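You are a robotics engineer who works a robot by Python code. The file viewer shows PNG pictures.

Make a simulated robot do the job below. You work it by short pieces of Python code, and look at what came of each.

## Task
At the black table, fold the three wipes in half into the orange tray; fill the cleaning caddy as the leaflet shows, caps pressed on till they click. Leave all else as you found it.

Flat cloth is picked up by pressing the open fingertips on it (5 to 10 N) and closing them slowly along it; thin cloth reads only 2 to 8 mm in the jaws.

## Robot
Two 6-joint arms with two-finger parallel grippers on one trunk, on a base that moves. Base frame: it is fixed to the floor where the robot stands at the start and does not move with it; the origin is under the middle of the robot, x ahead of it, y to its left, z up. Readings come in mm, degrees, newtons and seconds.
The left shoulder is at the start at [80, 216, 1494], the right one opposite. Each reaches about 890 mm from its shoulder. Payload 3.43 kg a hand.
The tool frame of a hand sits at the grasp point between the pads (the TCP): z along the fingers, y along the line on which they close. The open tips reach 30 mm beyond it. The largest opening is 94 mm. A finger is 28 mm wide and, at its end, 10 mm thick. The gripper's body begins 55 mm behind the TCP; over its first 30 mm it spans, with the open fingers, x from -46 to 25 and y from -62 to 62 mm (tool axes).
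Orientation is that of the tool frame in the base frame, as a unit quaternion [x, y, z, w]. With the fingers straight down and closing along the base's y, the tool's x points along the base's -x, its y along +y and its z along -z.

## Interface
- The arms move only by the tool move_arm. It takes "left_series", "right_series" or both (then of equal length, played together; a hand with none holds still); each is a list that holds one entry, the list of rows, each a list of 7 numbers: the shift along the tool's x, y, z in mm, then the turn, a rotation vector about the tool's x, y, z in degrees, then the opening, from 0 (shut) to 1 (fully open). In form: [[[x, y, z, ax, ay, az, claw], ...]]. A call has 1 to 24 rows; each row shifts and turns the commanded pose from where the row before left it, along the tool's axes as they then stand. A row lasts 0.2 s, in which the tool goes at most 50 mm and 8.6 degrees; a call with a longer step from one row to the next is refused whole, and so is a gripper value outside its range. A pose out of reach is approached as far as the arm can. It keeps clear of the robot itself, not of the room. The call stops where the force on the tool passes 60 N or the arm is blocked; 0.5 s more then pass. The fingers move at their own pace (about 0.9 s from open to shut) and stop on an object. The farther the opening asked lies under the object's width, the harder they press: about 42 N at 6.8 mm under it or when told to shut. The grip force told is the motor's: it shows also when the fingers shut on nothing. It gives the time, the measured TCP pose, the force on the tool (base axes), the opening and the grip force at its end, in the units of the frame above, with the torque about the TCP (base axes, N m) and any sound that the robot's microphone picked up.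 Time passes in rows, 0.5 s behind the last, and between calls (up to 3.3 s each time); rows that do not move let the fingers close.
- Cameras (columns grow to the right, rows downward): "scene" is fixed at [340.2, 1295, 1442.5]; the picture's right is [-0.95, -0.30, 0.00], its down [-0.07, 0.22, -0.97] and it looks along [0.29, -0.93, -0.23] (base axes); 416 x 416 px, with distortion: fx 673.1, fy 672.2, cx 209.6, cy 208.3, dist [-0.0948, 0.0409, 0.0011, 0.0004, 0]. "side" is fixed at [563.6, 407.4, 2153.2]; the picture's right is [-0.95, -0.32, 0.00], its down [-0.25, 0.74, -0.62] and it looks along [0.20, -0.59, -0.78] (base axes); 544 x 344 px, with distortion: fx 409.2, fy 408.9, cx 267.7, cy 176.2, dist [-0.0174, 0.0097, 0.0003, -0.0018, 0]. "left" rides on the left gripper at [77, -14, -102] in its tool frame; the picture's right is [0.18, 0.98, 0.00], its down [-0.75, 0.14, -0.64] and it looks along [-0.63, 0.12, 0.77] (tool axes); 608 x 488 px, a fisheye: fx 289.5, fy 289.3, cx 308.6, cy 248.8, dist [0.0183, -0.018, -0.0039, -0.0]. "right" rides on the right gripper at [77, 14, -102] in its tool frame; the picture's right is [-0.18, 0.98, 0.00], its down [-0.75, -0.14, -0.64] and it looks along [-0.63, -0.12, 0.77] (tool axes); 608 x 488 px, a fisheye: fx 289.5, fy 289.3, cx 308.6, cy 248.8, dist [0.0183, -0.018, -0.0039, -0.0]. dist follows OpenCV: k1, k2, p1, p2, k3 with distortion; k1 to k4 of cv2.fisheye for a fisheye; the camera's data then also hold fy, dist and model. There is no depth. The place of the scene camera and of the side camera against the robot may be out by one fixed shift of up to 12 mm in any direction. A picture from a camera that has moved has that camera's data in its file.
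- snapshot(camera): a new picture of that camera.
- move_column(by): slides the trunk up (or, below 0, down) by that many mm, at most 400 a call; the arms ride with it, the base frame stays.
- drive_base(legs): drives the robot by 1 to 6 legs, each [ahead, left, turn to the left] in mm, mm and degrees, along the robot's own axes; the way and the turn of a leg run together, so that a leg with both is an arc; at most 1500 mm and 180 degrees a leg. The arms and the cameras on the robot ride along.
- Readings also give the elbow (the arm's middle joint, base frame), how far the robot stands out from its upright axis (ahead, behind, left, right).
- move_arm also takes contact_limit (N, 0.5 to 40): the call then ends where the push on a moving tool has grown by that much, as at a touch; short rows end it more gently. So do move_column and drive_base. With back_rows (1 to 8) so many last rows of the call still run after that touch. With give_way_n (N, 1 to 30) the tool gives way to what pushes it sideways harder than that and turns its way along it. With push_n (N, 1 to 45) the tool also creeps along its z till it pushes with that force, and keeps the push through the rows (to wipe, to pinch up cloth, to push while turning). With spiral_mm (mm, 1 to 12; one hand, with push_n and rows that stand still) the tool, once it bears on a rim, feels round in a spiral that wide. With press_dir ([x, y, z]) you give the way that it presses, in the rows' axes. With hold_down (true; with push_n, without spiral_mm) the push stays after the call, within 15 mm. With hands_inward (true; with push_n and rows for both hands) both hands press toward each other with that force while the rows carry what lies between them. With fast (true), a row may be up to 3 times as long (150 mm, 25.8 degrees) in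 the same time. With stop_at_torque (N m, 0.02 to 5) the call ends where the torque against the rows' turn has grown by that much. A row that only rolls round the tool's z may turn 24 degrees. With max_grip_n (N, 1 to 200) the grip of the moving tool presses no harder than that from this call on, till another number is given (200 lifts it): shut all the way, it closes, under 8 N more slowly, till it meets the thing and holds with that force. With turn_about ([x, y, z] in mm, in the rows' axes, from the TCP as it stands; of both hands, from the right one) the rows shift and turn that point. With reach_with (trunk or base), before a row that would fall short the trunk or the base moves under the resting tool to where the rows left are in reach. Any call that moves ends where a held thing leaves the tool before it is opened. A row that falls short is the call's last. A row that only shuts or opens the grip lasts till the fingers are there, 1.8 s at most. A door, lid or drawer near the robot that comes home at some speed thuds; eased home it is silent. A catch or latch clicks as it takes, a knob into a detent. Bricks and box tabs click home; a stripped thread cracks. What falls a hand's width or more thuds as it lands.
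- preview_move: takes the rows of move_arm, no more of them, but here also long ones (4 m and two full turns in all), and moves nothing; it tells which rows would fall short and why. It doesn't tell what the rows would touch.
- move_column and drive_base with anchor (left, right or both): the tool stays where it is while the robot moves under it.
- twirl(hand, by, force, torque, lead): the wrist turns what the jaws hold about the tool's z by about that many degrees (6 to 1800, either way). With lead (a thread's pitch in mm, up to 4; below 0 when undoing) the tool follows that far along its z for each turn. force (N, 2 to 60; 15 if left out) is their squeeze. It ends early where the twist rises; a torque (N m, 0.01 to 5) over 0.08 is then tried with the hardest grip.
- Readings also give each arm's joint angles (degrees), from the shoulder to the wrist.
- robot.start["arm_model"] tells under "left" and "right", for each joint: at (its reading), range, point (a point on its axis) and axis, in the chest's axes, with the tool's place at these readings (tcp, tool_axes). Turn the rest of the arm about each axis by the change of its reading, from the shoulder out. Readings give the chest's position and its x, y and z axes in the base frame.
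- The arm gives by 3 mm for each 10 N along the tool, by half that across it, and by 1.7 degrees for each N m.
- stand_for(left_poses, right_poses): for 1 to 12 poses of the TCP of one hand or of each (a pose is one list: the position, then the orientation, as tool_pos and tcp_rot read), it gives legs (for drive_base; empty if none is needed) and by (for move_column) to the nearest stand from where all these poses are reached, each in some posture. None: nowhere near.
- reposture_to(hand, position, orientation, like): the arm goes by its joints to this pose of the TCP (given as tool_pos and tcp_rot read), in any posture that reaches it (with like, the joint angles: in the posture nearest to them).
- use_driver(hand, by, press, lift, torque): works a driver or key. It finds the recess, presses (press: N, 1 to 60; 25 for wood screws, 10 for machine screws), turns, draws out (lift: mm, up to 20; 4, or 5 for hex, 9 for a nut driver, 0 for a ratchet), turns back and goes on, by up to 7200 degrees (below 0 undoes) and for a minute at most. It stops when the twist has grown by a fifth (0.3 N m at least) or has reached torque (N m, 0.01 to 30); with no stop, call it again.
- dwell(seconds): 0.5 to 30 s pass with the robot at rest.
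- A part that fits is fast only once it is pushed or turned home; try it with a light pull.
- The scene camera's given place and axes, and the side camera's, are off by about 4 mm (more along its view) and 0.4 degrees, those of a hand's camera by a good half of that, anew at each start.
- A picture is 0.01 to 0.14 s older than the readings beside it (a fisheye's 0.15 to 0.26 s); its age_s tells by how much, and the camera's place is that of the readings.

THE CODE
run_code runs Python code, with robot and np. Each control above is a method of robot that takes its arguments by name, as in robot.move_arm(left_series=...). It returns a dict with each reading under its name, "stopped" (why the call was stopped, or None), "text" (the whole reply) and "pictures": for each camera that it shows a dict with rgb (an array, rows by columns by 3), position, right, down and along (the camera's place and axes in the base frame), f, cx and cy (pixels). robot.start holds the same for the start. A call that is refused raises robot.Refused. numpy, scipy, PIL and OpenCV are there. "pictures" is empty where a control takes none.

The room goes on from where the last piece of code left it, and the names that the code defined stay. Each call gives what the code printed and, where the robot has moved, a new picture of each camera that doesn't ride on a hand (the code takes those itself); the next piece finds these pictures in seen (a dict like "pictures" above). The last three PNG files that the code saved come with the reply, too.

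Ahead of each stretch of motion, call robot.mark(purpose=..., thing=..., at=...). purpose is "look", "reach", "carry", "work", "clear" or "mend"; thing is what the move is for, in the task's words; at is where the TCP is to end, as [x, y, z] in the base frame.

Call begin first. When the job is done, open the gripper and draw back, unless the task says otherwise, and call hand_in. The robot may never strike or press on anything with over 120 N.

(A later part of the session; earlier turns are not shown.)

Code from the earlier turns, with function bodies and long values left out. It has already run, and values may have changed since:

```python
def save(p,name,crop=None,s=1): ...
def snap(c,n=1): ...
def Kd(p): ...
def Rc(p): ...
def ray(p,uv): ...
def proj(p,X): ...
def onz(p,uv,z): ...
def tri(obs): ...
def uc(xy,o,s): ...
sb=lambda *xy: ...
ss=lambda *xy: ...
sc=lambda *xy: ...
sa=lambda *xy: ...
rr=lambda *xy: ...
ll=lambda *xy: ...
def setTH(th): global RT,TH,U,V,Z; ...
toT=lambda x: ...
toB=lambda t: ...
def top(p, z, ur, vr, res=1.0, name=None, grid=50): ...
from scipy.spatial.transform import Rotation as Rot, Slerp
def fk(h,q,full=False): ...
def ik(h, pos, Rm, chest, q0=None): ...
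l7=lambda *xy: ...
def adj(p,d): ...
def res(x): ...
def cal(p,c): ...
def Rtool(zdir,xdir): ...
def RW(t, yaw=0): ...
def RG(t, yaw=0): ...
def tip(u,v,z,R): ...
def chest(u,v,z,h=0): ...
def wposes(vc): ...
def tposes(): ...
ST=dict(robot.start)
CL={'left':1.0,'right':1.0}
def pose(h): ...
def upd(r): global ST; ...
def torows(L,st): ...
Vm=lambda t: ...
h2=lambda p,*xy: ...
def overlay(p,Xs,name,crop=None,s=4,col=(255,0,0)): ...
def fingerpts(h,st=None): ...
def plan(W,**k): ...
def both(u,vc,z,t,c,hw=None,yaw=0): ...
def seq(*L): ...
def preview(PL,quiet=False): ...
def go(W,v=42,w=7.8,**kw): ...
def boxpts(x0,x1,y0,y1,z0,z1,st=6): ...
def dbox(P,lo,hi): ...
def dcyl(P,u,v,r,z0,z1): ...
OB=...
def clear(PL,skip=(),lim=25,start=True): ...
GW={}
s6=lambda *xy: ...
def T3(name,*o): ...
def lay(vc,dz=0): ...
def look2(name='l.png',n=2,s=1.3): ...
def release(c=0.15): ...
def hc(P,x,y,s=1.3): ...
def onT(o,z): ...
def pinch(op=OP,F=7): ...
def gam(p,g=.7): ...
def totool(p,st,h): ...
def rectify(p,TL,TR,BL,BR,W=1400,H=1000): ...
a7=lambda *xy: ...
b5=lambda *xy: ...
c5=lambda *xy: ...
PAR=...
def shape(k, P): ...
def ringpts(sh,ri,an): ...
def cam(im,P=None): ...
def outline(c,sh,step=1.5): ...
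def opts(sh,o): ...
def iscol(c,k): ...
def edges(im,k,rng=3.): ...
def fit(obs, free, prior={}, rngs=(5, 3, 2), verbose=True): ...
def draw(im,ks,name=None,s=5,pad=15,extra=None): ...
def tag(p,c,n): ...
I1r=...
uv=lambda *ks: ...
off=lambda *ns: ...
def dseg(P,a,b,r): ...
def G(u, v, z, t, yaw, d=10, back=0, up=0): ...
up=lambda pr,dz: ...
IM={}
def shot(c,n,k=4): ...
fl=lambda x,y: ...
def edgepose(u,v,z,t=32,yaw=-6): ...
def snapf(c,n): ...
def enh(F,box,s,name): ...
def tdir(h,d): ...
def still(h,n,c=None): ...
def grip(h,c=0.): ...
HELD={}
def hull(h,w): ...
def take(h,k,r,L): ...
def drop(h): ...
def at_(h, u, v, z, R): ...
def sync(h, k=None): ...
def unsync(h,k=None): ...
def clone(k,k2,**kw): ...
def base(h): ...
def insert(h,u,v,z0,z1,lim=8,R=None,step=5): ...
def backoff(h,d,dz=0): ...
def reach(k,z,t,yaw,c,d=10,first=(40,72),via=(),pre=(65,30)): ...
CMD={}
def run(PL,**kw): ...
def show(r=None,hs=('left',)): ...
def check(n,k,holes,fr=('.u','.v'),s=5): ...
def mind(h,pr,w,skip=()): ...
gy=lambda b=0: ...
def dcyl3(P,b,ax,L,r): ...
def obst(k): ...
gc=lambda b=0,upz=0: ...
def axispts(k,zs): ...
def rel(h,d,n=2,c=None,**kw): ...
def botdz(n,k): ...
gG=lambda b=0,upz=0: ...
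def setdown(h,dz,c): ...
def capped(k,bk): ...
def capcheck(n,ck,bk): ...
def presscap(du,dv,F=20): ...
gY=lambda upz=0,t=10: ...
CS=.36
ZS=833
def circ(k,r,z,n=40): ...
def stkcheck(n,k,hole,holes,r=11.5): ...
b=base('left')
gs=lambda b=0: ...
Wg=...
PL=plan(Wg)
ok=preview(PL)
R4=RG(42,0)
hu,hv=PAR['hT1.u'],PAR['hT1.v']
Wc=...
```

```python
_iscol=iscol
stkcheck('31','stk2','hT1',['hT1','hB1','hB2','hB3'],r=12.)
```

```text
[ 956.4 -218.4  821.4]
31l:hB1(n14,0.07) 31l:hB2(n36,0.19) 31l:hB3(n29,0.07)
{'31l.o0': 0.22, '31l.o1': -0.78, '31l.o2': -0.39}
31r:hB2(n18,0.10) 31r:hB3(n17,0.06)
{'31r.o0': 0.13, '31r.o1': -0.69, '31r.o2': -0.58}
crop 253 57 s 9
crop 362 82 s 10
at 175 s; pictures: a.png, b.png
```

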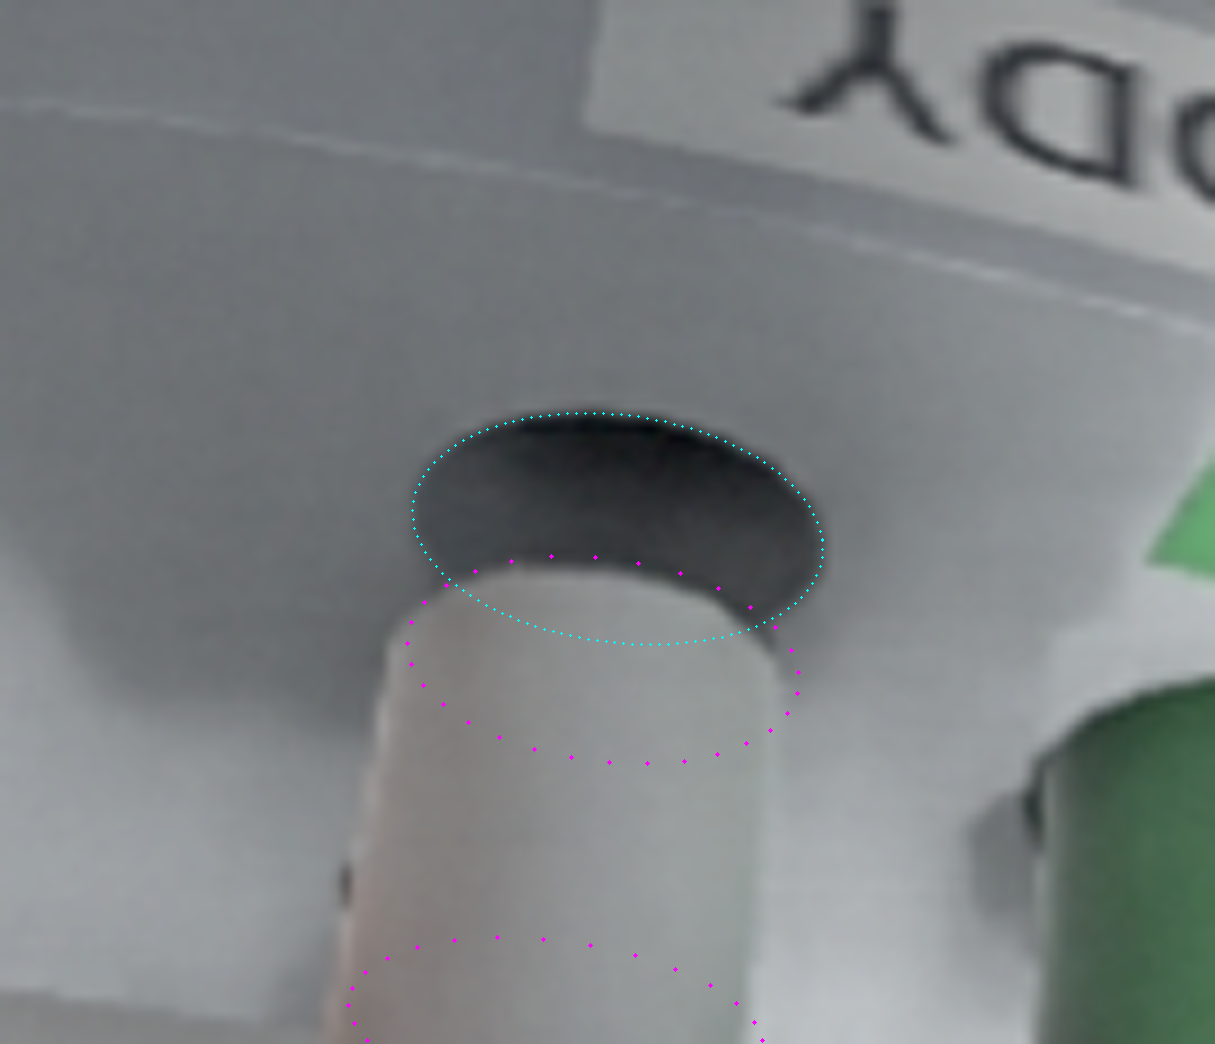

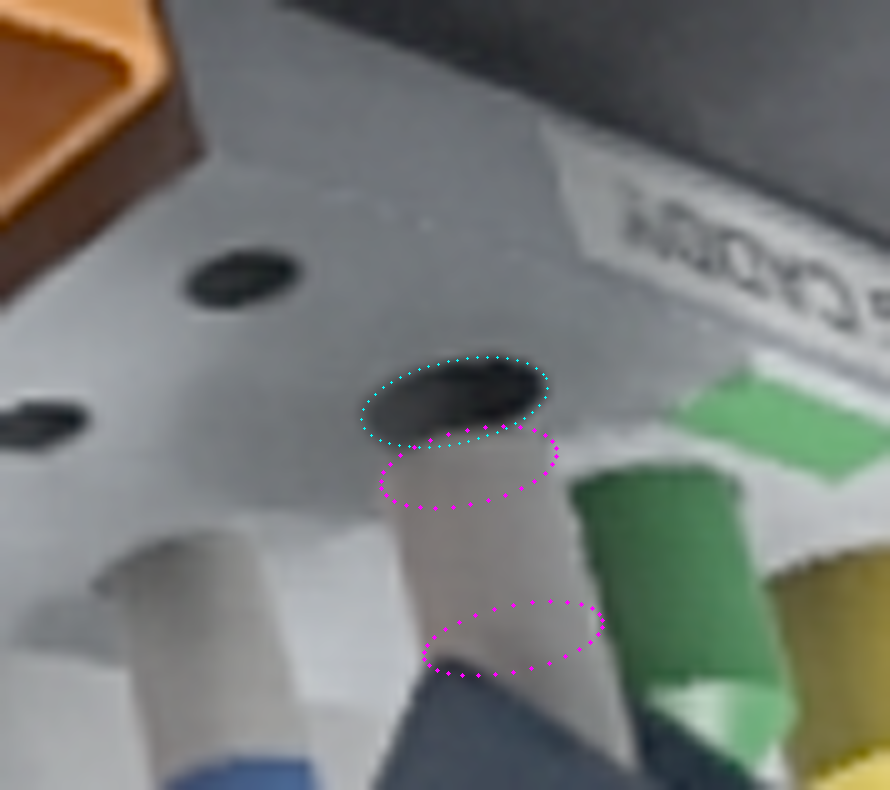

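```python
b=base('left');insert('left',b[0]-.5,b[1]+1.0,817,782.8,lim=7)
assert base('left')[2]<786
PAR.update({'stk2.u':PAR['hT1.u'],'stk2.v':PAR['hT1.v'],'stk2.dz':0.,'stk2.a':0.,'stk2.b':0.});drop('left')
# refine the brushes from the close views
for k in['brA','brB','brC']:clone(k+'0',k)
B3=['brA','brB','brC']
fit([(IM[n],B3) for n in['3l','21l','25l','29l']]+[(I1r,B3)],uv(*B3)+[k+'.yaw' for k in B3]+['pR','pL']+[k+'.dz' for k in B3]+off('21l','25l','29l'),{**{x:(0,.7) for x in off('21l','25l','29l')},**{k+'.dz':(0,.5) for k in B3}},rngs=(3,2))
draw(IM['25l'],B3,'a.png');save(IM['21l'],'b.png',(90,0,330,170),5)
```

```text
t 176.6 stopped: None
  left tcpT [ 942.5 -216.7  848.3] zdir [0.672, 0.001, -0.741] F [-0.3  1.1  2.9] w 24.5 g 42.5 q [-30.6, 9.1, 0.0, 94.3, -21.7, -66.9, 32.3]
  err left [-0.4  0.1  1.1] 0.15
base [ 955.6 -217.4  783.9]
3l:brA(n143,0.58) 3l:brB(n129,0.28) 3l:brC(n87,0.14) 21l:brA(n146,0.20) 21l:brB(n135,0.36) 21l:brC(n151,0.07) 25l:brA(n152,0.20) 25l:brB(n136,0.21) 25l:brC(n92,0.20) 29l:brA(n79,0.10) 29l:brB(n111,0.29) 29l:brC(n78,0.16) 1r:brA(n106,0.15) 1r:brB(n103,0.17) 1r:brC(n97,0.17)
{'brA.u': 963.99, 'brA.v': 184.1, 'brB.u': 997.85, 'brB.v': 196.25, 'brC.u': 1022.02, 'brC.v': 54.58, 'brA.yaw': -106.36, 'brB.yaw': -94.23, 'brC.yaw': 89.99, 'pR': 6.34, 'pL': 87.06, 'brA.dz': -0.08, 'brB.dz': -0.01, 'brC.dz': 0.34, '21l.o0': -0.65, '21l.o1': 0.82, '21l.o2': 0.54, '25l.o0': -0.29, '25l.o1': 0.21, '25l.o2': 0.19, '29l.o0': -0.32, '29l.o1': -0.01, '29l.o2': 0.31}
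crop 301 107 s 5
at 177 s; pictures: scene, side, a.png, b.png
```

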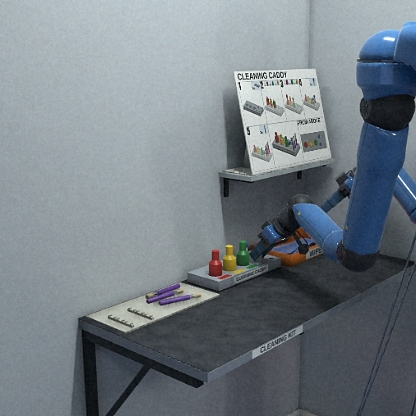

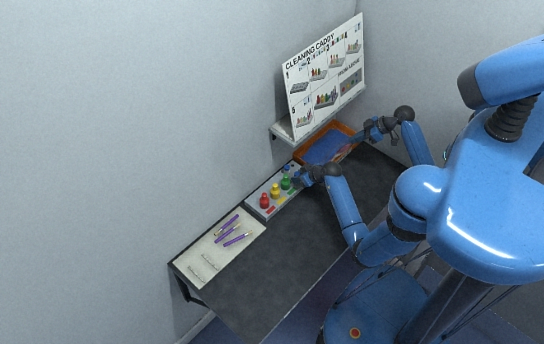

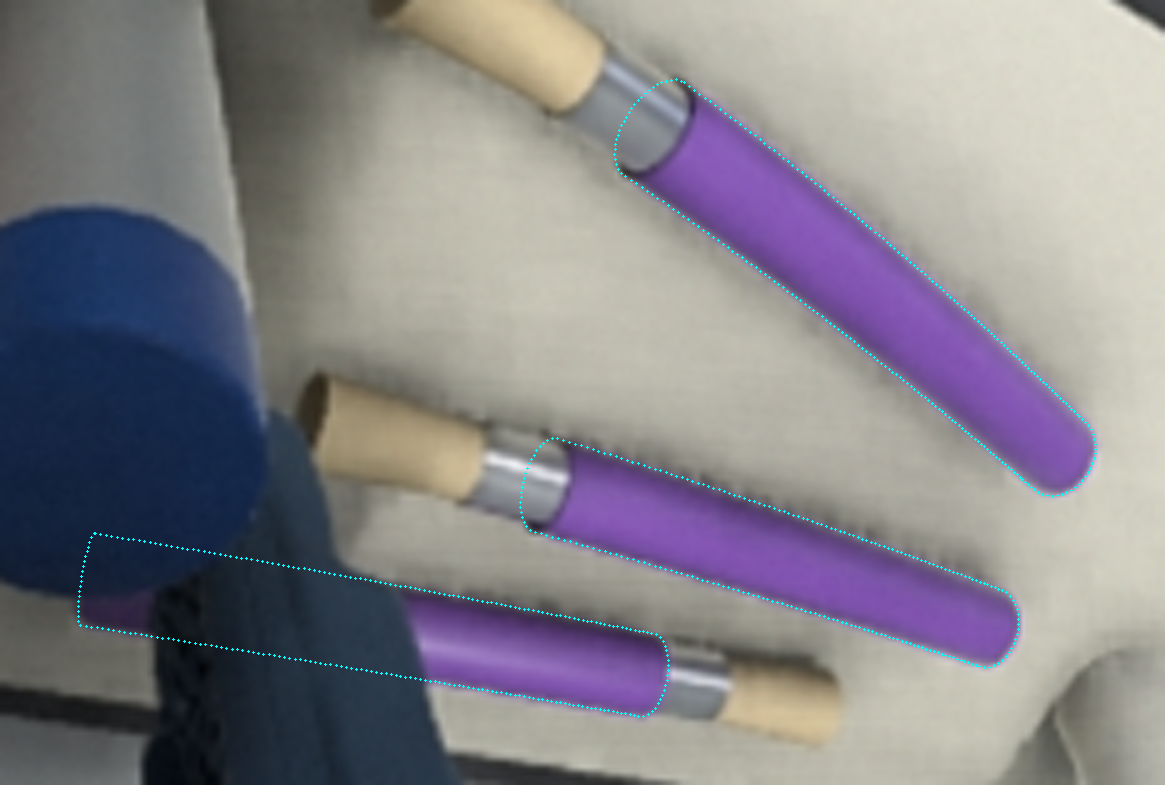

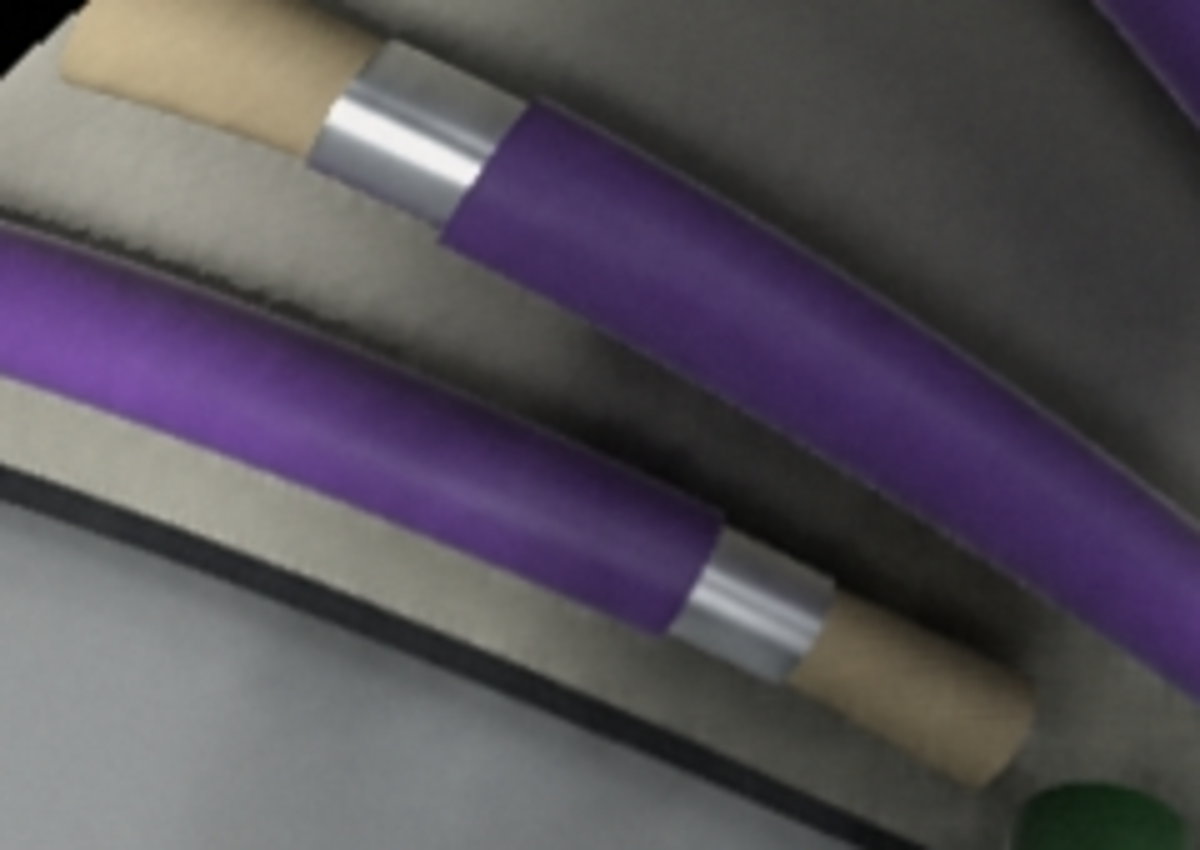

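```python
c=cam(IM['21l']);print('wall',[toT(onz(c,uc(xy,(0,0),2),780.7)[0]) for xy in[(200,200),(400,278),(560,352)]]);c=cam(IM['25l']);print([toT(onz(c,uc(xy,(0,0),2),780.7)[0]) for xy in[(600,498),(900,542)]])
def GB(k,al,be=0,s=67,upz=0,zl=785.7):
    b,a,_,_=shape(k,PAR);a=a*[1,1,0];a/=np.linalg.norm(a);al_=np.radians(al)
    z=-np.cos(al_)*Z-np.sin(al_)*a;x=-np.cos(al_)*a+np.sin(al_)*Z;R=Rtool(z,x)
    sg=np.sign(np.cross(a,-Z)[0]);R=Rot.from_rotvec(toB(a)*np.radians(be)*sg).as_matrix()@R
    # put the brush axis on y=0, lowest finger corner (shut on the brush) at zl
    cs=np.array([[x_,y_,30] for x_ in(-14,14) for y_ in(-15,15)])@R.T
    P0_=toB(b+a*s);dn=R[:,2]-toB(a)*(R[:,2]@toB(a));dn/=np.linalg.norm(dn)
    p=P0_-30*R[:,2];p=p+dn*((zl-(p[2]+cs[:,2].min()))/dn[2])
    return p+[0,0,upz],R
ch=(np.array(ST['chest position']),np.array(ST['chest axes']).T)
CP=.205
for k,al,be in[('brA',20,0),('brB',20,0),('brC',17,0),('brC',17,6)]:
    pr=GB(k,al,be);sk=(k,'mat','table')+(('brB',) if k=='brC' else ())
    print(k,al,be,toT(pr[0]),np.round(toT(pr[1][:,2]),2).tolist(),[mind('left',GB(k,al,be,upz=z),19.3,skip=sk) for z in(0,20,50)],ik('left',*pr,ch,[10,25,0,80,0,-90,-90 if k!='brC' else 90]))
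    print('   axis in tool',pr[1].T@(toB(shape(k,PAR)[0])-pr[0]),np.round(pr[1].T@toB(shape(k,PAR)[1]),2).tolist())
pr=GB('brA',20);bt=pr[1].T@(toB(shape('brA',PAR)[0])-pr[0])
for hk in['hB3','hB2','hB1']:
    for y in(0,10,20):
        R=RG(70,y);o=[]
        for z in(785,822):
            p=toB([PAR[hk+'.u'],PAR[hk+'.v'],z])-R@bt;o.append(mind('left',(p,R),19.3))
        print(hk,y,o,ik('left',p,R,ch,[-35,10,0,90,-50,-50,50]))
```

```text
wall [array([1062.6,   74. ,  780.7]), array([1062.4,  139. ,  780.7]), array([1063.3,  195.4,  780.7])]
[array([1065.3,   48.4,  780.7]), array([1065.8,  192.4,  780.7])]
brA 20 0 [942.2 110.  818.7] [0.1, 0.33, -0.94] [(18.3, 'brB'), (26.6, 'brB'), (46.9, 'brB')] (array([   6. ,   19.7,    0. ,   81.3,  -18.4,  -92.9, -115. ]), np.float64(1.7012005772198834e-12))
   axis in tool [63.2  0.  52.2] [-0.94, 0.0, -0.34]
brB 20 0 [992.2 119.2 818.7] [0.03, 0.34, -0.94] [(2.1, 'brC'), (10.5, 'brC'), (26.6, 'wall')] (array([   5.9,   31.6,    0. ,   62.4,  -19.6,  -90.2, -101.2]), np.float64(8.778056246446836e-09))
   axis in tool [63.2 -0.  52.1] [-0.94, 0.0, -0.34]
brC 17 0 [1022.   130.4  818.5] [-0.0, -0.29, -0.96] [(-3.0, 'wall'), (-3.0, 'wall'), (-3.0, 'wall')] (array([ 18.9,  50.2,   0. ,  28.8,  16.1, -84.9,  68.5]), np.float64(2.4842039566671566e-12))
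   axis in tool [64.6 -0.  47.8] [-0.96, 0.0, -0.29]
brC 17 6 [1019.1  130.4  819.9] [0.1, -0.29, -0.95] [(4.9, 'wall'), (4.9, 'wall'), (4.9, 'wall')] (array([ 19.7,  41.9,   0. ,  44.7,  18. , -87.2,  68.1]), np.float64(4.098982832782312e-08))
   axis in tool [64.2  0.  49.3] [-0.96, -0.0, -0.29]
hB3 0 [(5.9, 'stk2'), (24.4, 'stk1')] (array([-36.5,  13.3,   0. ,  83.1, -52.6, -44.3,  57.2]), np.float64(8.155933787880067e-10))
hB3 10 [(1.6, 'trayfront'), (17.6, 'trayfront')] (array([-40.1,  17.7,   0. ,  76.8, -61.5, -54.6,  68.8]), np.float64(2.825612184670566e-12))
hB3 20 [(-1.6, 'trayfront'), (15.7, 'trayfront')] (array([-42.6,  23.5,   0. ,  68.1, -66.9, -64.7,  78.2]), np.float64(2.6634862950317215e-13))
hB2 0 [(13.3, 'stk2'), (26.9, 'stk2')] (array([-39.8,   8.1,   0. ,  90. , -53.6, -47.9,  58. ]), np.float64(6.296276503319001e-09))
hB2 10 [(15.2, 'table'), (29.1, 'stk2')] (array([-43.4,  12.6,   0. ,  84. , -61.7, -58.6,  68.6]), np.float64(9.604620107905465e-13))
hB2 20 [(15.2, 'table'), (29.3, 'stk2')] (array([-45.9,  18.3,   0. ,  76. , -66.6, -68.8,  76.9]), np.float64(2.8909654897557742e-08))
hB1 0 [(15.2, 'table'), (27.0, 'stk2')] (array([-43.7,   3.3,   0. ,  95.8, -55.4, -51.7,  59.8]), np.float64(7.451362225586707e-13))
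hB1 10 [(15.2, 'table'), (29.1, 'stk2')] (array([-47.3,   8. ,   0. ,  90. , -62.5, -62.7,  69.1]), np.float64(1.0517040677840457e-11))
hB1 20 [(15.2, 'table'), (31.8, 'stk2')] (array([-49.7,  13.7,   0. ,  82.6, -66.8, -73. ,  76.6]), np.float64(4.142160722138605e-08))
at 177 s; pictures: none, as the robot has not moved
```

```python
OB['wall']=lambda P:1064-P[:,0]
for al in(22,25):
    pr=GB('brA',al,s=68);bt=pr[1].T@(toB(shape('brA',PAR)[0])-pr[0])
    for y in(0,3,6,10):
        R=RG(90-al,y);print(al,y,[mind('left',(toB([PAR['hB3.u'],PAR['hB3.v'],z])-R@bt,R),19.3) for z in(785,822)])
def mid(A,B,f): return A@Rot.from_rotvec(f*Rot.from_matrix(A.T@B).as_rotvec()).as_matrix()
gA=lambda z=0:GB('brA',24,s=68,upz=z)
CL['left']=CS;Ra=pose('left')[1];Rb=gA()[1]
Wg={'left':[backoff('left',40,0)+(CS,),(toB([885,-200,903]),mid(Ra,Rb,.08),CS),(toB([880,-50,905]),mid(Ra,Rb,.5),CP),(toB([920,85,880]),mid(Ra,Rb,.92),CP),gA(35)+(CP,),gA(14)+(CP,)]}
PL=plan(Wg);clear(PL,lim=25);preview(PL);CL['left']=0;print([x[2] for x in PL['left']])
```

```text
22 0 [(7.8, 'stk2'), (25.0, 'stk1')]
22 3 [(10.1, 'tray'), (25.0, 'stk1')]
22 6 [(7.2, 'trayfront'), (25.1, 'stk1')]
22 10 [(3.9, 'trayfront'), (23.8, 'trayfront')]
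25 0 [(9.4, 'stk2'), (24.9, 'stk1')]
25 3 [(12.2, 'stk2'), (25.1, 'stk1')]
25 6 [(12.3, 'trayfront'), (25.3, 'stk1')]
25 10 [(8.8, 'trayfront'), (25.7, 'stk1')]
clearance {('left', 'caddy'): (4.7, 0.0), ('left', 'botG'): (5.8, 0.0), ('left', 'stk2'): (2.9, 0.0), ('left', 'brA'): (5.8, 19.0), ('left', 'table'): (19.2, 19.0), ('left', 'mat'): (15.0, 19.0), ('left', 'brB'): (24.3, 19.0)}
19 rows; every row is in reach
[0.36, 0.36, 0.36, 0.349, 0.324, 0.291, 0.257, 0.227, 0.209, 0.205, 0.205, 0.205, 0.205, 0.205, 0.205, 0.205, 0.205, 0.205, 0.205]
at 177 s; pictures: scene, side
```

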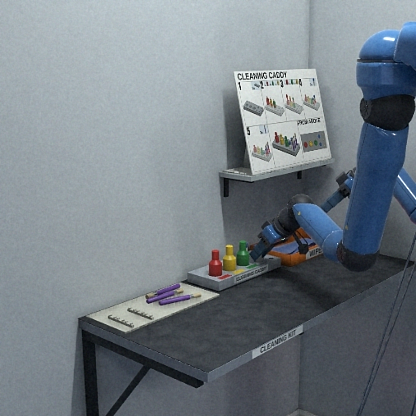

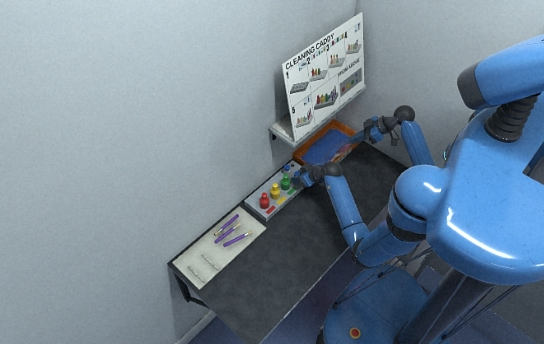

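```python
def stepclaw(PL):
    # the opening changes in one step instead of many small ones
    for h in PL:
        c=[x[2] for x in PL[h]];PL[h]=[(p,R,(c[0] if abs(x-c[0])<abs(x-c[-1]) else c[-1])) for p,R,x in PL[h]]
    return PL
robot.mark(purpose='clear',thing='second glue stick',at=Wg['left'][1][0].tolist())
grip('left',CS)
robot.mark(purpose='reach',thing='first brush',at=gA()[0].tolist())
PL=stepclaw(plan(Wg));assert preview(PL,True);run(PL)
```

```text
t 177.2 stopped: None
  left tcpT [ 941.8 -215.9  847.2] zdir [0.672, 0.003, -0.741] F [ 0.5 -0.2  2.5] w 34.6 g 0.0 q [-30.6, 8.9, 0.0, 94.3, -21.7, -66.8, 32.3]
t 181.3 stopped: None
  left tcpT [940.7 108.  832.8] zdir [0.114, 0.388, -0.915] F [0.5 1.3 0.3] w 19.6 g 0.0 q [4.3, 18.8, 0.0, 84.4, -22.2, -93.9, -114.6]
  err left [-0.7  0.8 -0. ] 0.21
at 181 s; pictures: scene, side
```

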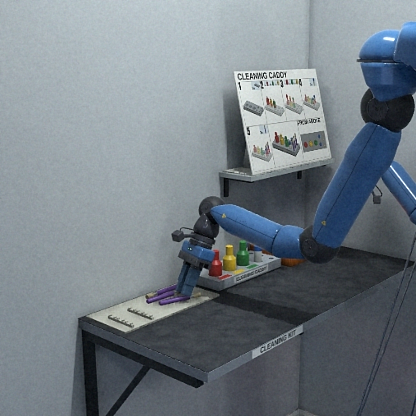

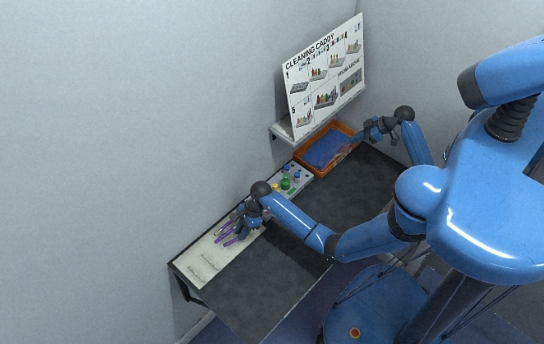

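```python
shot('left','32l',6);clone('brA','brAt');fit([(IM['32l'],['brAt'])],uv('brAt')+['brAt.yaw'],{'brAt.v':(PAR['brA.v'],.5),'brAt.yaw':(PAR['brA.yaw'],.2)});print(PAR['brA.u'],PAR['brA.v'])
draw(IM['32l'],B3,'a.png',4,pad=40);save(IM['32l'],'l.png',s=2)
```

```text
32l:brAt(n180,0.20)
{'brAt.u': 962.87, 'brAt.v': 184.32, 'brAt.yaw': -106.29}
963.986341680469 184.0977570844286
crop 252 21 s 3
at 181 s; pictures: a.png, l.png
```

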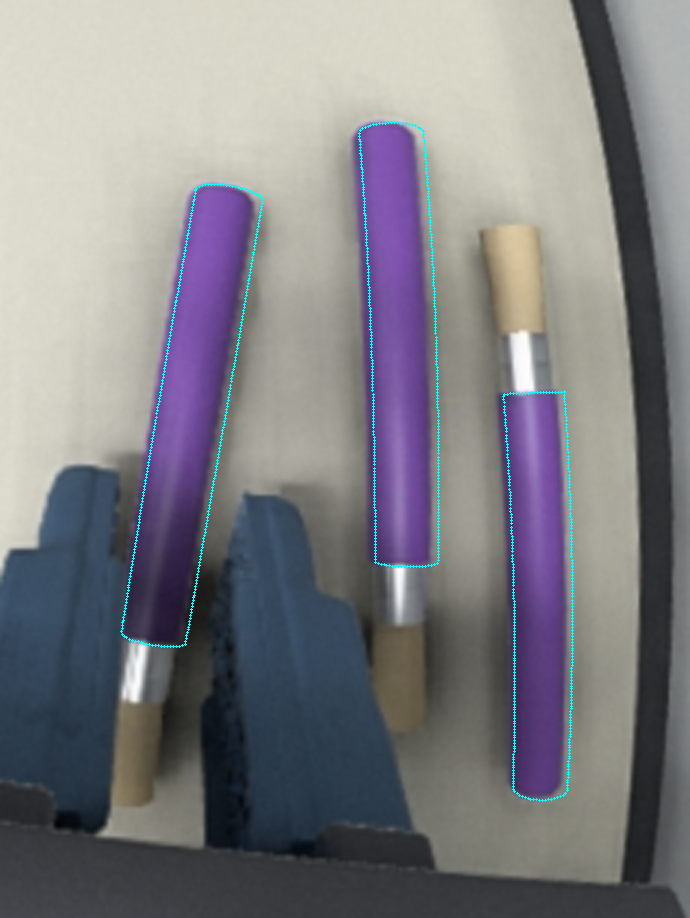

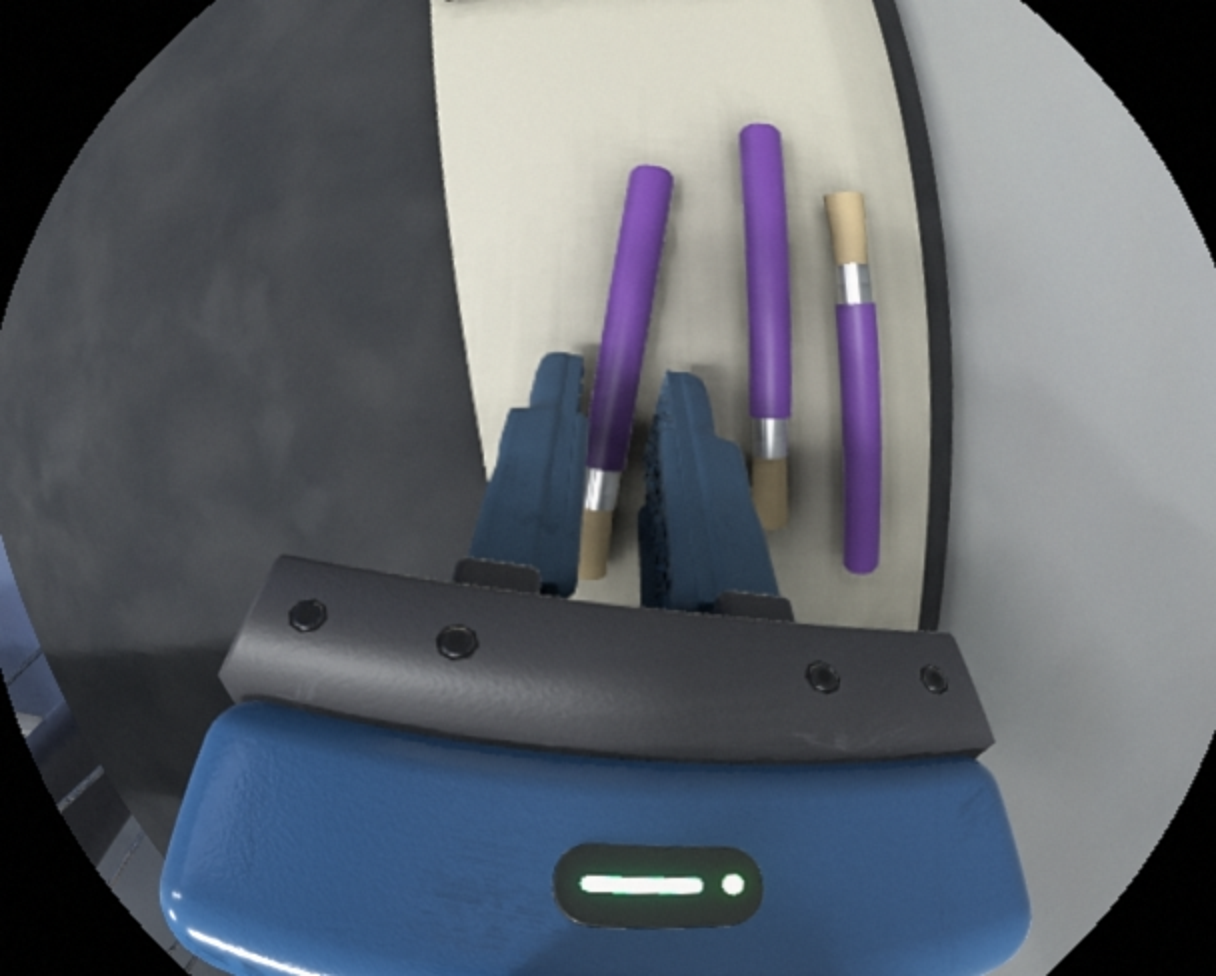

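```python
PAR['brA.u']=963.5;PAR['brB.u']=997.4;PAR['brC.u']=1021.7
run(plan({'left':[gA()+(CP,)]},v=7),contact_limit=5);CMD.pop('left',None)
grip('left');GW['left']=12.7
```

```text
t 182.4 stopped: None
  left tcpT [941.6 106.6 818.8] zdir [0.109, 0.388, -0.915] F [0.3 1.3 0.9] w 19.6 g 0.1 q [4.1, 18.8, 0.0, 82.0, -22.3, -91.8, -113.0]
  err left [ 0.7 -0.5 -0. ] 0.42
t 183.2 stopped: None
  left tcpT [941.  105.9 818.6] zdir [0.111, 0.387, -0.915] F [-0.7  1.3  1.2] w 11.6 g 42.1 q [4.1, 18.7, 0.0, 82.1, -22.3, -91.9, -113.0]
at 183 s; pictures: scene, side
```

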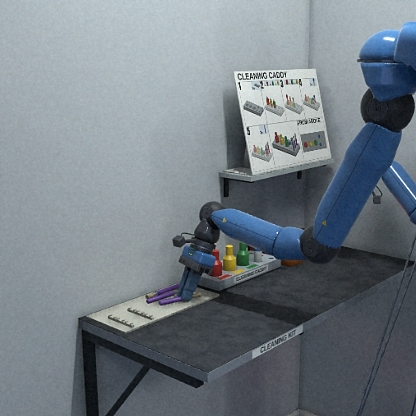

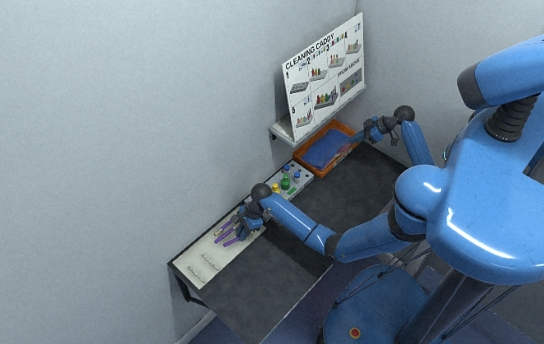

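```python
shot('left','33l',6);clone('brA','brAt');fit([(IM['33l'],['brAt'])],uv('brAt')+['brAt.yaw']);clone('brAt','brA')
draw(IM['33l'],B3,'a.png',4,pad=40)
take('left','brA',6.4,123)
def upright(yaw):
    # hand orientation that stands the held brush straight up, closing axis level
    a=HELD['left']['ax'];y=np.array([0,1.,0])-a*a[1];y/=np.linalg.norm(y)
    Yw=toB([-np.sin(np.radians(yaw)),np.cos(np.radians(yaw)),0]);return np.c_[Z,Yw,np.cross(Z,Yw)]@np.c_[a,y,np.cross(a,y)].T
def brushpath(hk,yaw,k):
    Ra=pose('left')[1];Rb=upright(yaw);p=pose('left')[0];hu,hv=PAR[hk+'.u'],PAR[hk+'.v'];e=at_('left',hu,hv,821,Rb)
    return {'left':[(p+toB([-3,0,28]),Ra,0.),(toB([toT(p)[0]-45,toT(p)[1]-10,900]),mid(Ra,Rb,.2),0.),(toB([862,-40,915]),mid(Ra,Rb,.6),0.),(toB([865,-200,915]),mid(Ra,Rb,.93),0.),at_('left',905,hv-6,836,Rb)+(0.,),at_('left',hu-25,hv-2,829,Rb)+(0.,),e+(0.,)]},Rb
Wc,R5=brushpath('hB3',4,'brA');PL=plan(Wc,v=40,w=8);clear(PL,lim=30,skip=('mat',));preview(PL)
```

```text
33l:brAt(n167,0.20)
{'brAt.u': 963.73, 'brAt.v': 184.72, 'brAt.yaw': -106.51}
crop 250 10 s 3
in hand: base [64.  -0.1 58.1] axis [-0.9 -0.  -0.4]
clearance {('left', 'table'): (4.4, 0.0), ('left', 'brB'): (19.5, 0.0), ('left', 'caddy'): (9.0, 23.0), ('left', 'stk1'): (27.8, 23.0)}
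23 rows; every row is in reach
at 183 s; pictures: scene, side, a.png
```

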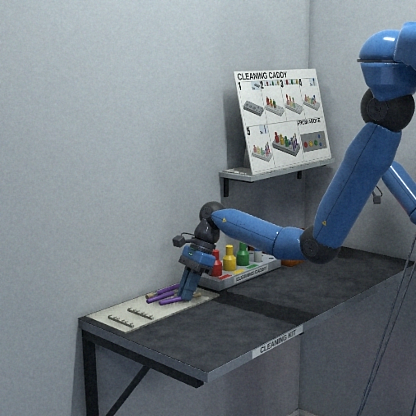

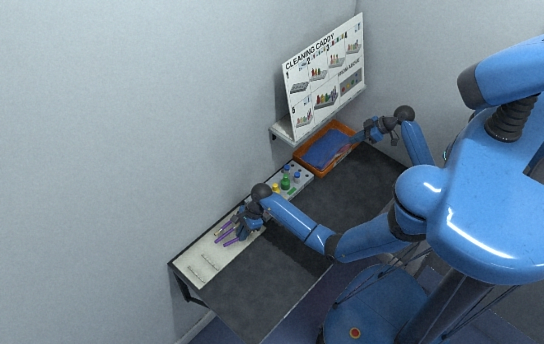

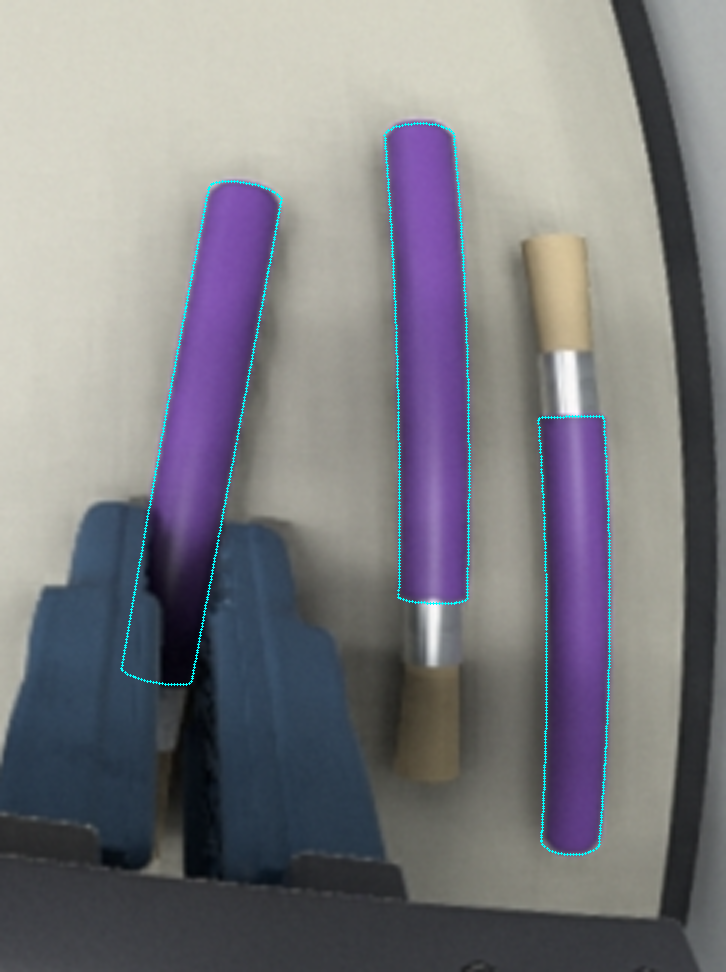

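```python
robot.mark(purpose='carry',thing='first brush',at=at_('left',PAR['hB3.u'],PAR['hB3.v'],785,R5)[0].tolist())
go(Wc,v=40,w=8)
```

```text
t 188.3 stopped: None
  left tcpT [ 996.3 -270.   901.8] zdir [0.913, 0.063, -0.402] F [-0.8  0.3  0.6] w 11.6 g 41.9 q [-37.6, 15.4, 0.0, 82.9, -50.6, -51.4, 56.7]
  err left [-0.2 -0.  -1.2] 0.27
at 188 s; pictures: scene, side
```

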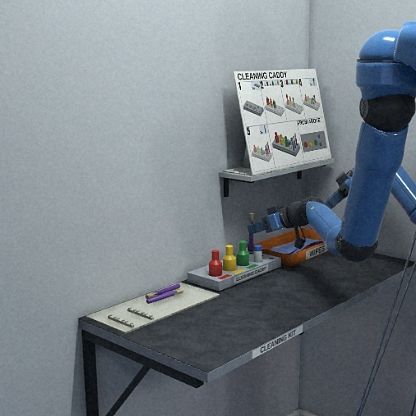

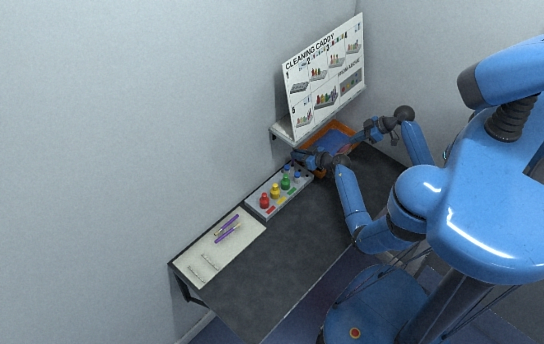

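```python
def iscol(c,k):
    r,g,b=c[...,0]+1,c[...,1]+1,c[...,2]+1
    if k=='H': return (np.maximum(np.maximum(r,g),b)<105)&(np.abs(b-r)<22)&(np.abs(g-r)<14)
    return _iscol(c,k)
def pencheck(n,k,holes):
    shot('left',n+'l',10);shot('right',n+'r',10);sync('left',k);p0={x:float(PAR[k+x]) for x in('.u','.v','.dz','.a','.b')};print('expected',{a:round(b,2) for a,b in p0.items()})
    o=off(n+'l',n+'r');obs=[]
    for c in'lr':
        im=dict(IM[n+c]);im['rgb']=np.clip(im['rgb'].astype(float)*1.0,0,255).astype(np.uint8);im['mask']={k:lambda X,px:X[:,2]<PAR['zm']+PAR[k+'.dz']+52}
        g=dict(im);g['rgb']=gam(im,.75)['rgb'];obs+=[(im,[k]),(g,holes),(im,holes)]
    fit(obs,[k+x for x in('.u','.v','.dz','.a','.b')]+o,{**{x:(0,.8) for x in o},k+'.dz':(p0['.dz'],1.),k+'.a':(p0['.a'],1.),k+'.b':(p0['.b'],.5)},rngs=(4,2.5,2))
    for c,nm in(('l','a.png'),('r','b.png')):
        im=dict(IM[n+c]);im['rgb']=gam(im,.6)['rgb'];draw(im,[k]+holes,nm,8,pad=20)
pencheck('34','penA',['hB1','hB2','hB3'])
```

```text
expected {'.u': 1023.65, '.v': -268.31, '.dz': 34.84, '.a': -0.04, '.b': -0.27}
34l:penA(n129,0.23) 34l:hB2(n29,0.22) 34l:hB3(n16,0.17) 34l:hB3(n12,0.14) 34r:penA(n52,0.20) 34r:hB1(n19,0.16) 34r:hB2(n11,0.15) 34r:hB1(n9,0.15) 34r:hB2(n6,0.21)
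{'penA.u': 1024.11, 'penA.v': -269.59, 'penA.dz': 33.82, 'penA.a': -0.6, 'penA.b': -0.43, '34l.o0': 0.03, '34l.o1': -1.49, '34l.o2': 0.97, '34r.o0': -0.14, '34r.o1': -1.48, '34r.o2': -0.16}
crop 270 0 s 4
crop 322 86 s 8
at 188 s; pictures: a.png, b.png
```

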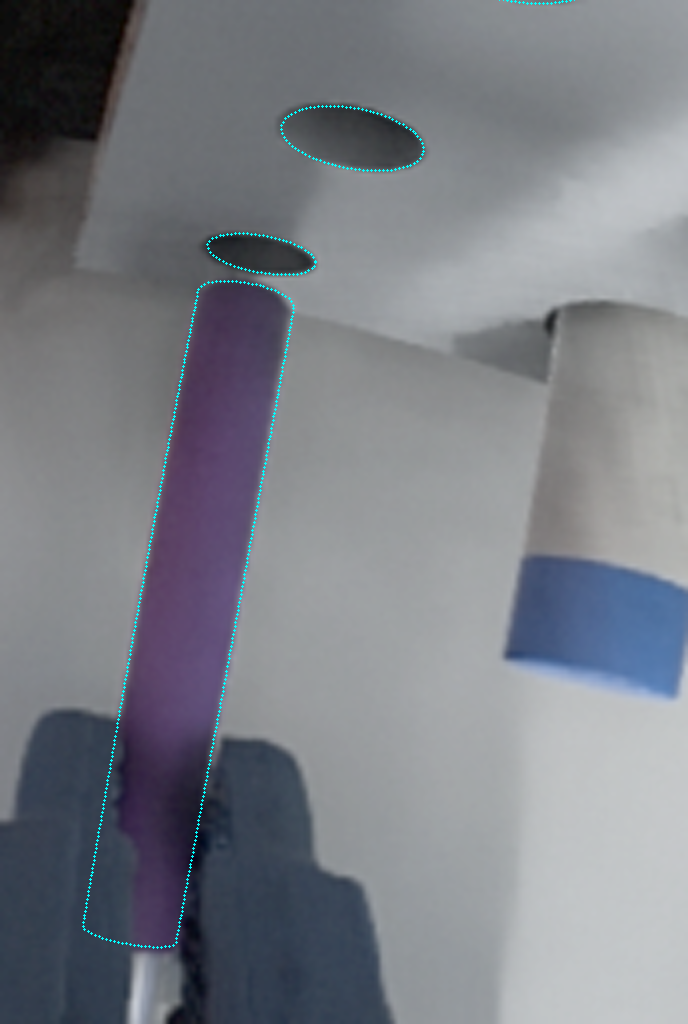

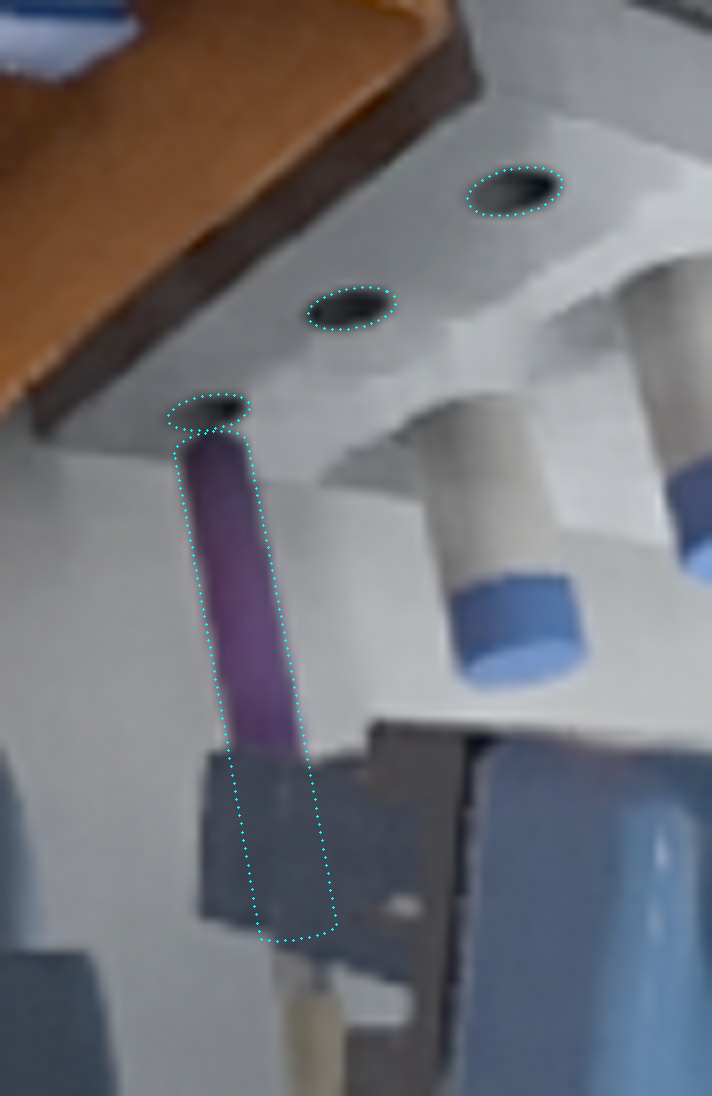

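```python
b=base('left');print(b);insert('left',b[0]-.3,b[1]+.9,817,784,lim=5,step=4)
shot('left','35l',4);shot('right','35r',4);sync('left','penA')
for c,nm in(('l','a.png'),('r','b.png')):
    im=dict(IM['35'+c]);im['rgb']=gam(im,.6)['rgb'];draw(im,['penA','hB3'],nm,6,pad=30)
```

```text
[1023.6 -268.3  819.8]
t 191.0 stopped: stopped in row 10 (left hand): the force on the tool changed by as much as was asked; the commanded pose now lies on the row's line, as far along as the tool got
  left tcpT [ 995.7 -269.4  867.7] zdir [0.914, 0.066, -0.4] F [0.9 1.4 4.5] w 11.6 g 42.0 q [-37.6, 15.4, 0.0, 76.7, -54.8, -47.6, 63.2]
  > stopped in row 10 (left hand): the force on the tool changed by as much as was asked; the commanded pose now lies on the row's line, as far along as the tool got
  err left [-0.3 -0.3  1.7] 0.22
base [1023.2 -267.5  785.8]
crop 259 43 s 4
crop 310 88 s 6
at 191 s; pictures: scene, side, a.png, b.png
```

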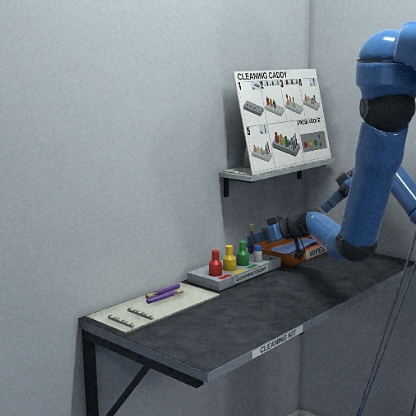

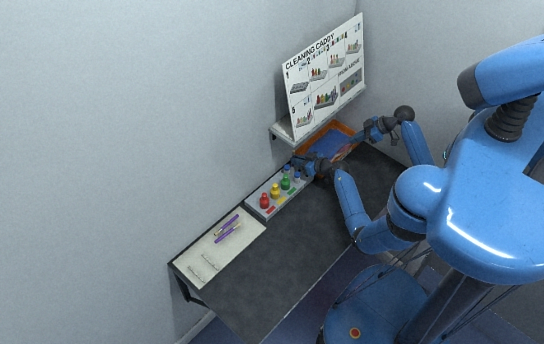

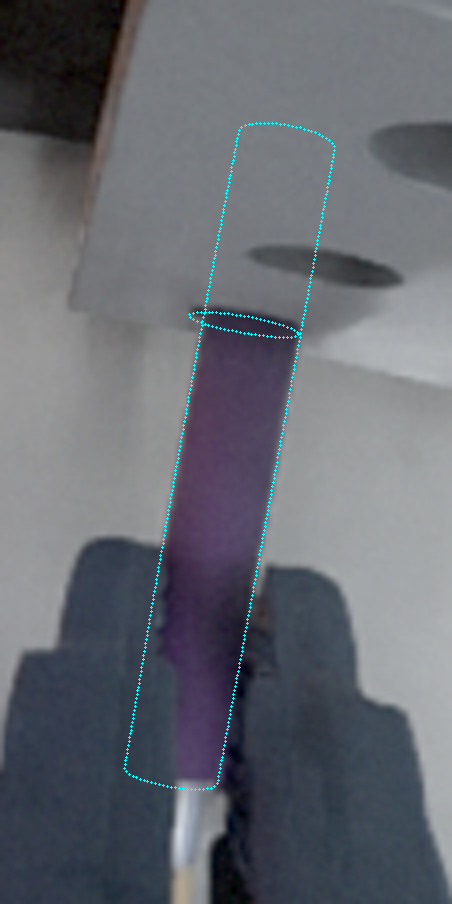

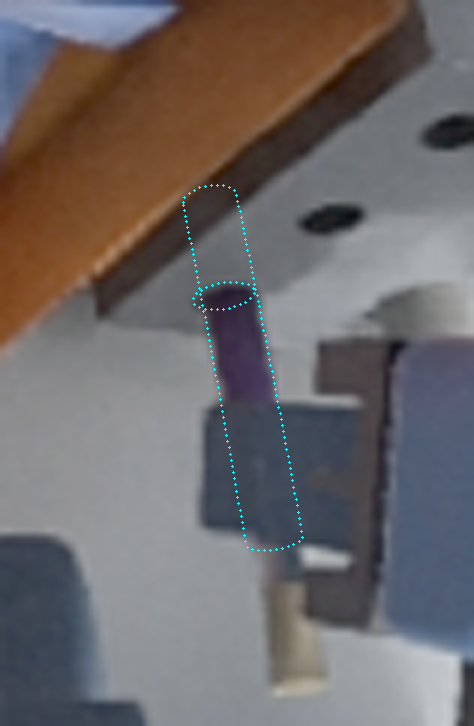

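```python
def stood(k,pk,hk):
    HELD.pop('left');GW['left']=0;PAR.update({pk+'.u':PAR[hk+'.u'],pk+'.v':PAR[hk+'.v'],pk+'.dz':0.,pk+'.a':0.,pk+'.b':0.})
    OB[pk]=(lambda u,v:lambda P:np.minimum(dcyl(P,u,v,6.5,785,875),dcyl(P,u,v,14,875,910)))(PAR[hk+'.u'],PAR[hk+'.v'])
stood('brA','penA','hB3')
gB=lambda z=0:GB('brB',21,s=68,upz=z)
CL['left']=CP;Ra=pose('left')[1];Rb=gB()[1]
Wg={'left':[backoff('left',35,0)+(CP,),(toB([905,-268,905]),Ra,CP),(toB([868,-180,915]),mid(Ra,Rb,.12),CP),(toB([875,-30,915]),mid(Ra,Rb,.5),CP),(toB([950,95,885]),mid(Ra,Rb,.92),CP),gB(35)+(CP,),gB(14)+(CP,)]}
PL=plan(Wg,w=8);clear(PL,lim=25);ok=preview(PL);CL['left']=0
assert ok
robot.mark(purpose='clear',thing='first brush',at=Wg['left'][1][0].tolist())
grip('left',CP)
robot.mark(purpose='reach',thing='second brush',at=gB()[0].tolist())
go(Wg,w=8)
```

```text
clearance {('left', 'trayfront'): (13.9, 0.0), ('left', 'tray'): (13.2, 0.0), ('left', 'stk1'): (17.7, 0.0), ('left', 'stk2'): (13.8, 0.0), ('left', 'penA'): (-0.3, 0.3), ('left', 'wall'): (23.3, 21.0), ('left', 'brB'): (5.8, 21.0), ('left', 'brC'): (6.4, 21.0), ('left', 'table'): (19.2, 21.0), ('left', 'mat'): (15.0, 21.0)}
21 rows; every row is in reach
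t 192.2 stopped: None
  left tcpT [ 995.7 -269.4  867. ] zdir [0.913, 0.063, -0.402] F [-0.5  1.5  3.7] w 19.6 g 0.1 q [-37.6, 15.4, 0.0, 76.6, -54.9, -47.6, 63.3]
t 196.9 stopped: None
  left tcpT [991.4 118.5 833.2] zdir [0.028, 0.357, -0.934] F [-0.2  0.8  0.2] w 19.6 g 0.0 q [5.5, 31.2, 0.0, 65.5, -20.6, -92.6, -101.8]
  err left [-0.2  0.8  0.5] 0.09
at 197 s; pictures: scene, side
```

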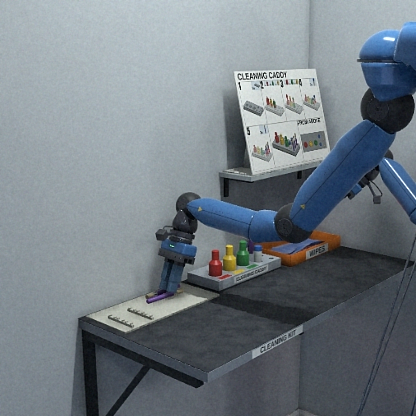

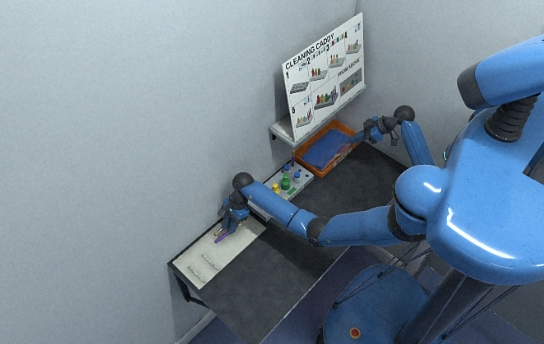

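```python
shot('left','36l',6);clone('brB','brBt');clone('brC','brCt');fit([(IM['36l'],['brBt','brCt'])],['brBt.u','brCt.u']);print(PAR['brB.u'],PAR['brC.u'])
draw(IM['36l'],['brB','brC'],'a.png',4,pad=50);save(snap('right',4),'r.png',s=2)
print(mind('left',gB(),ST['left_grip_width'],skip=('brB','mat','table')))
```

```text
36l:brBt(n182,0.22) 36l:brCt(n35,0.47)
{'brBt.u': 997.42, 'brCt.u': 1021.76}
997.4 1021.7
crop 240 30 s 3
(2.2, 'brC')
at 197 s; pictures: a.png, r.png
```

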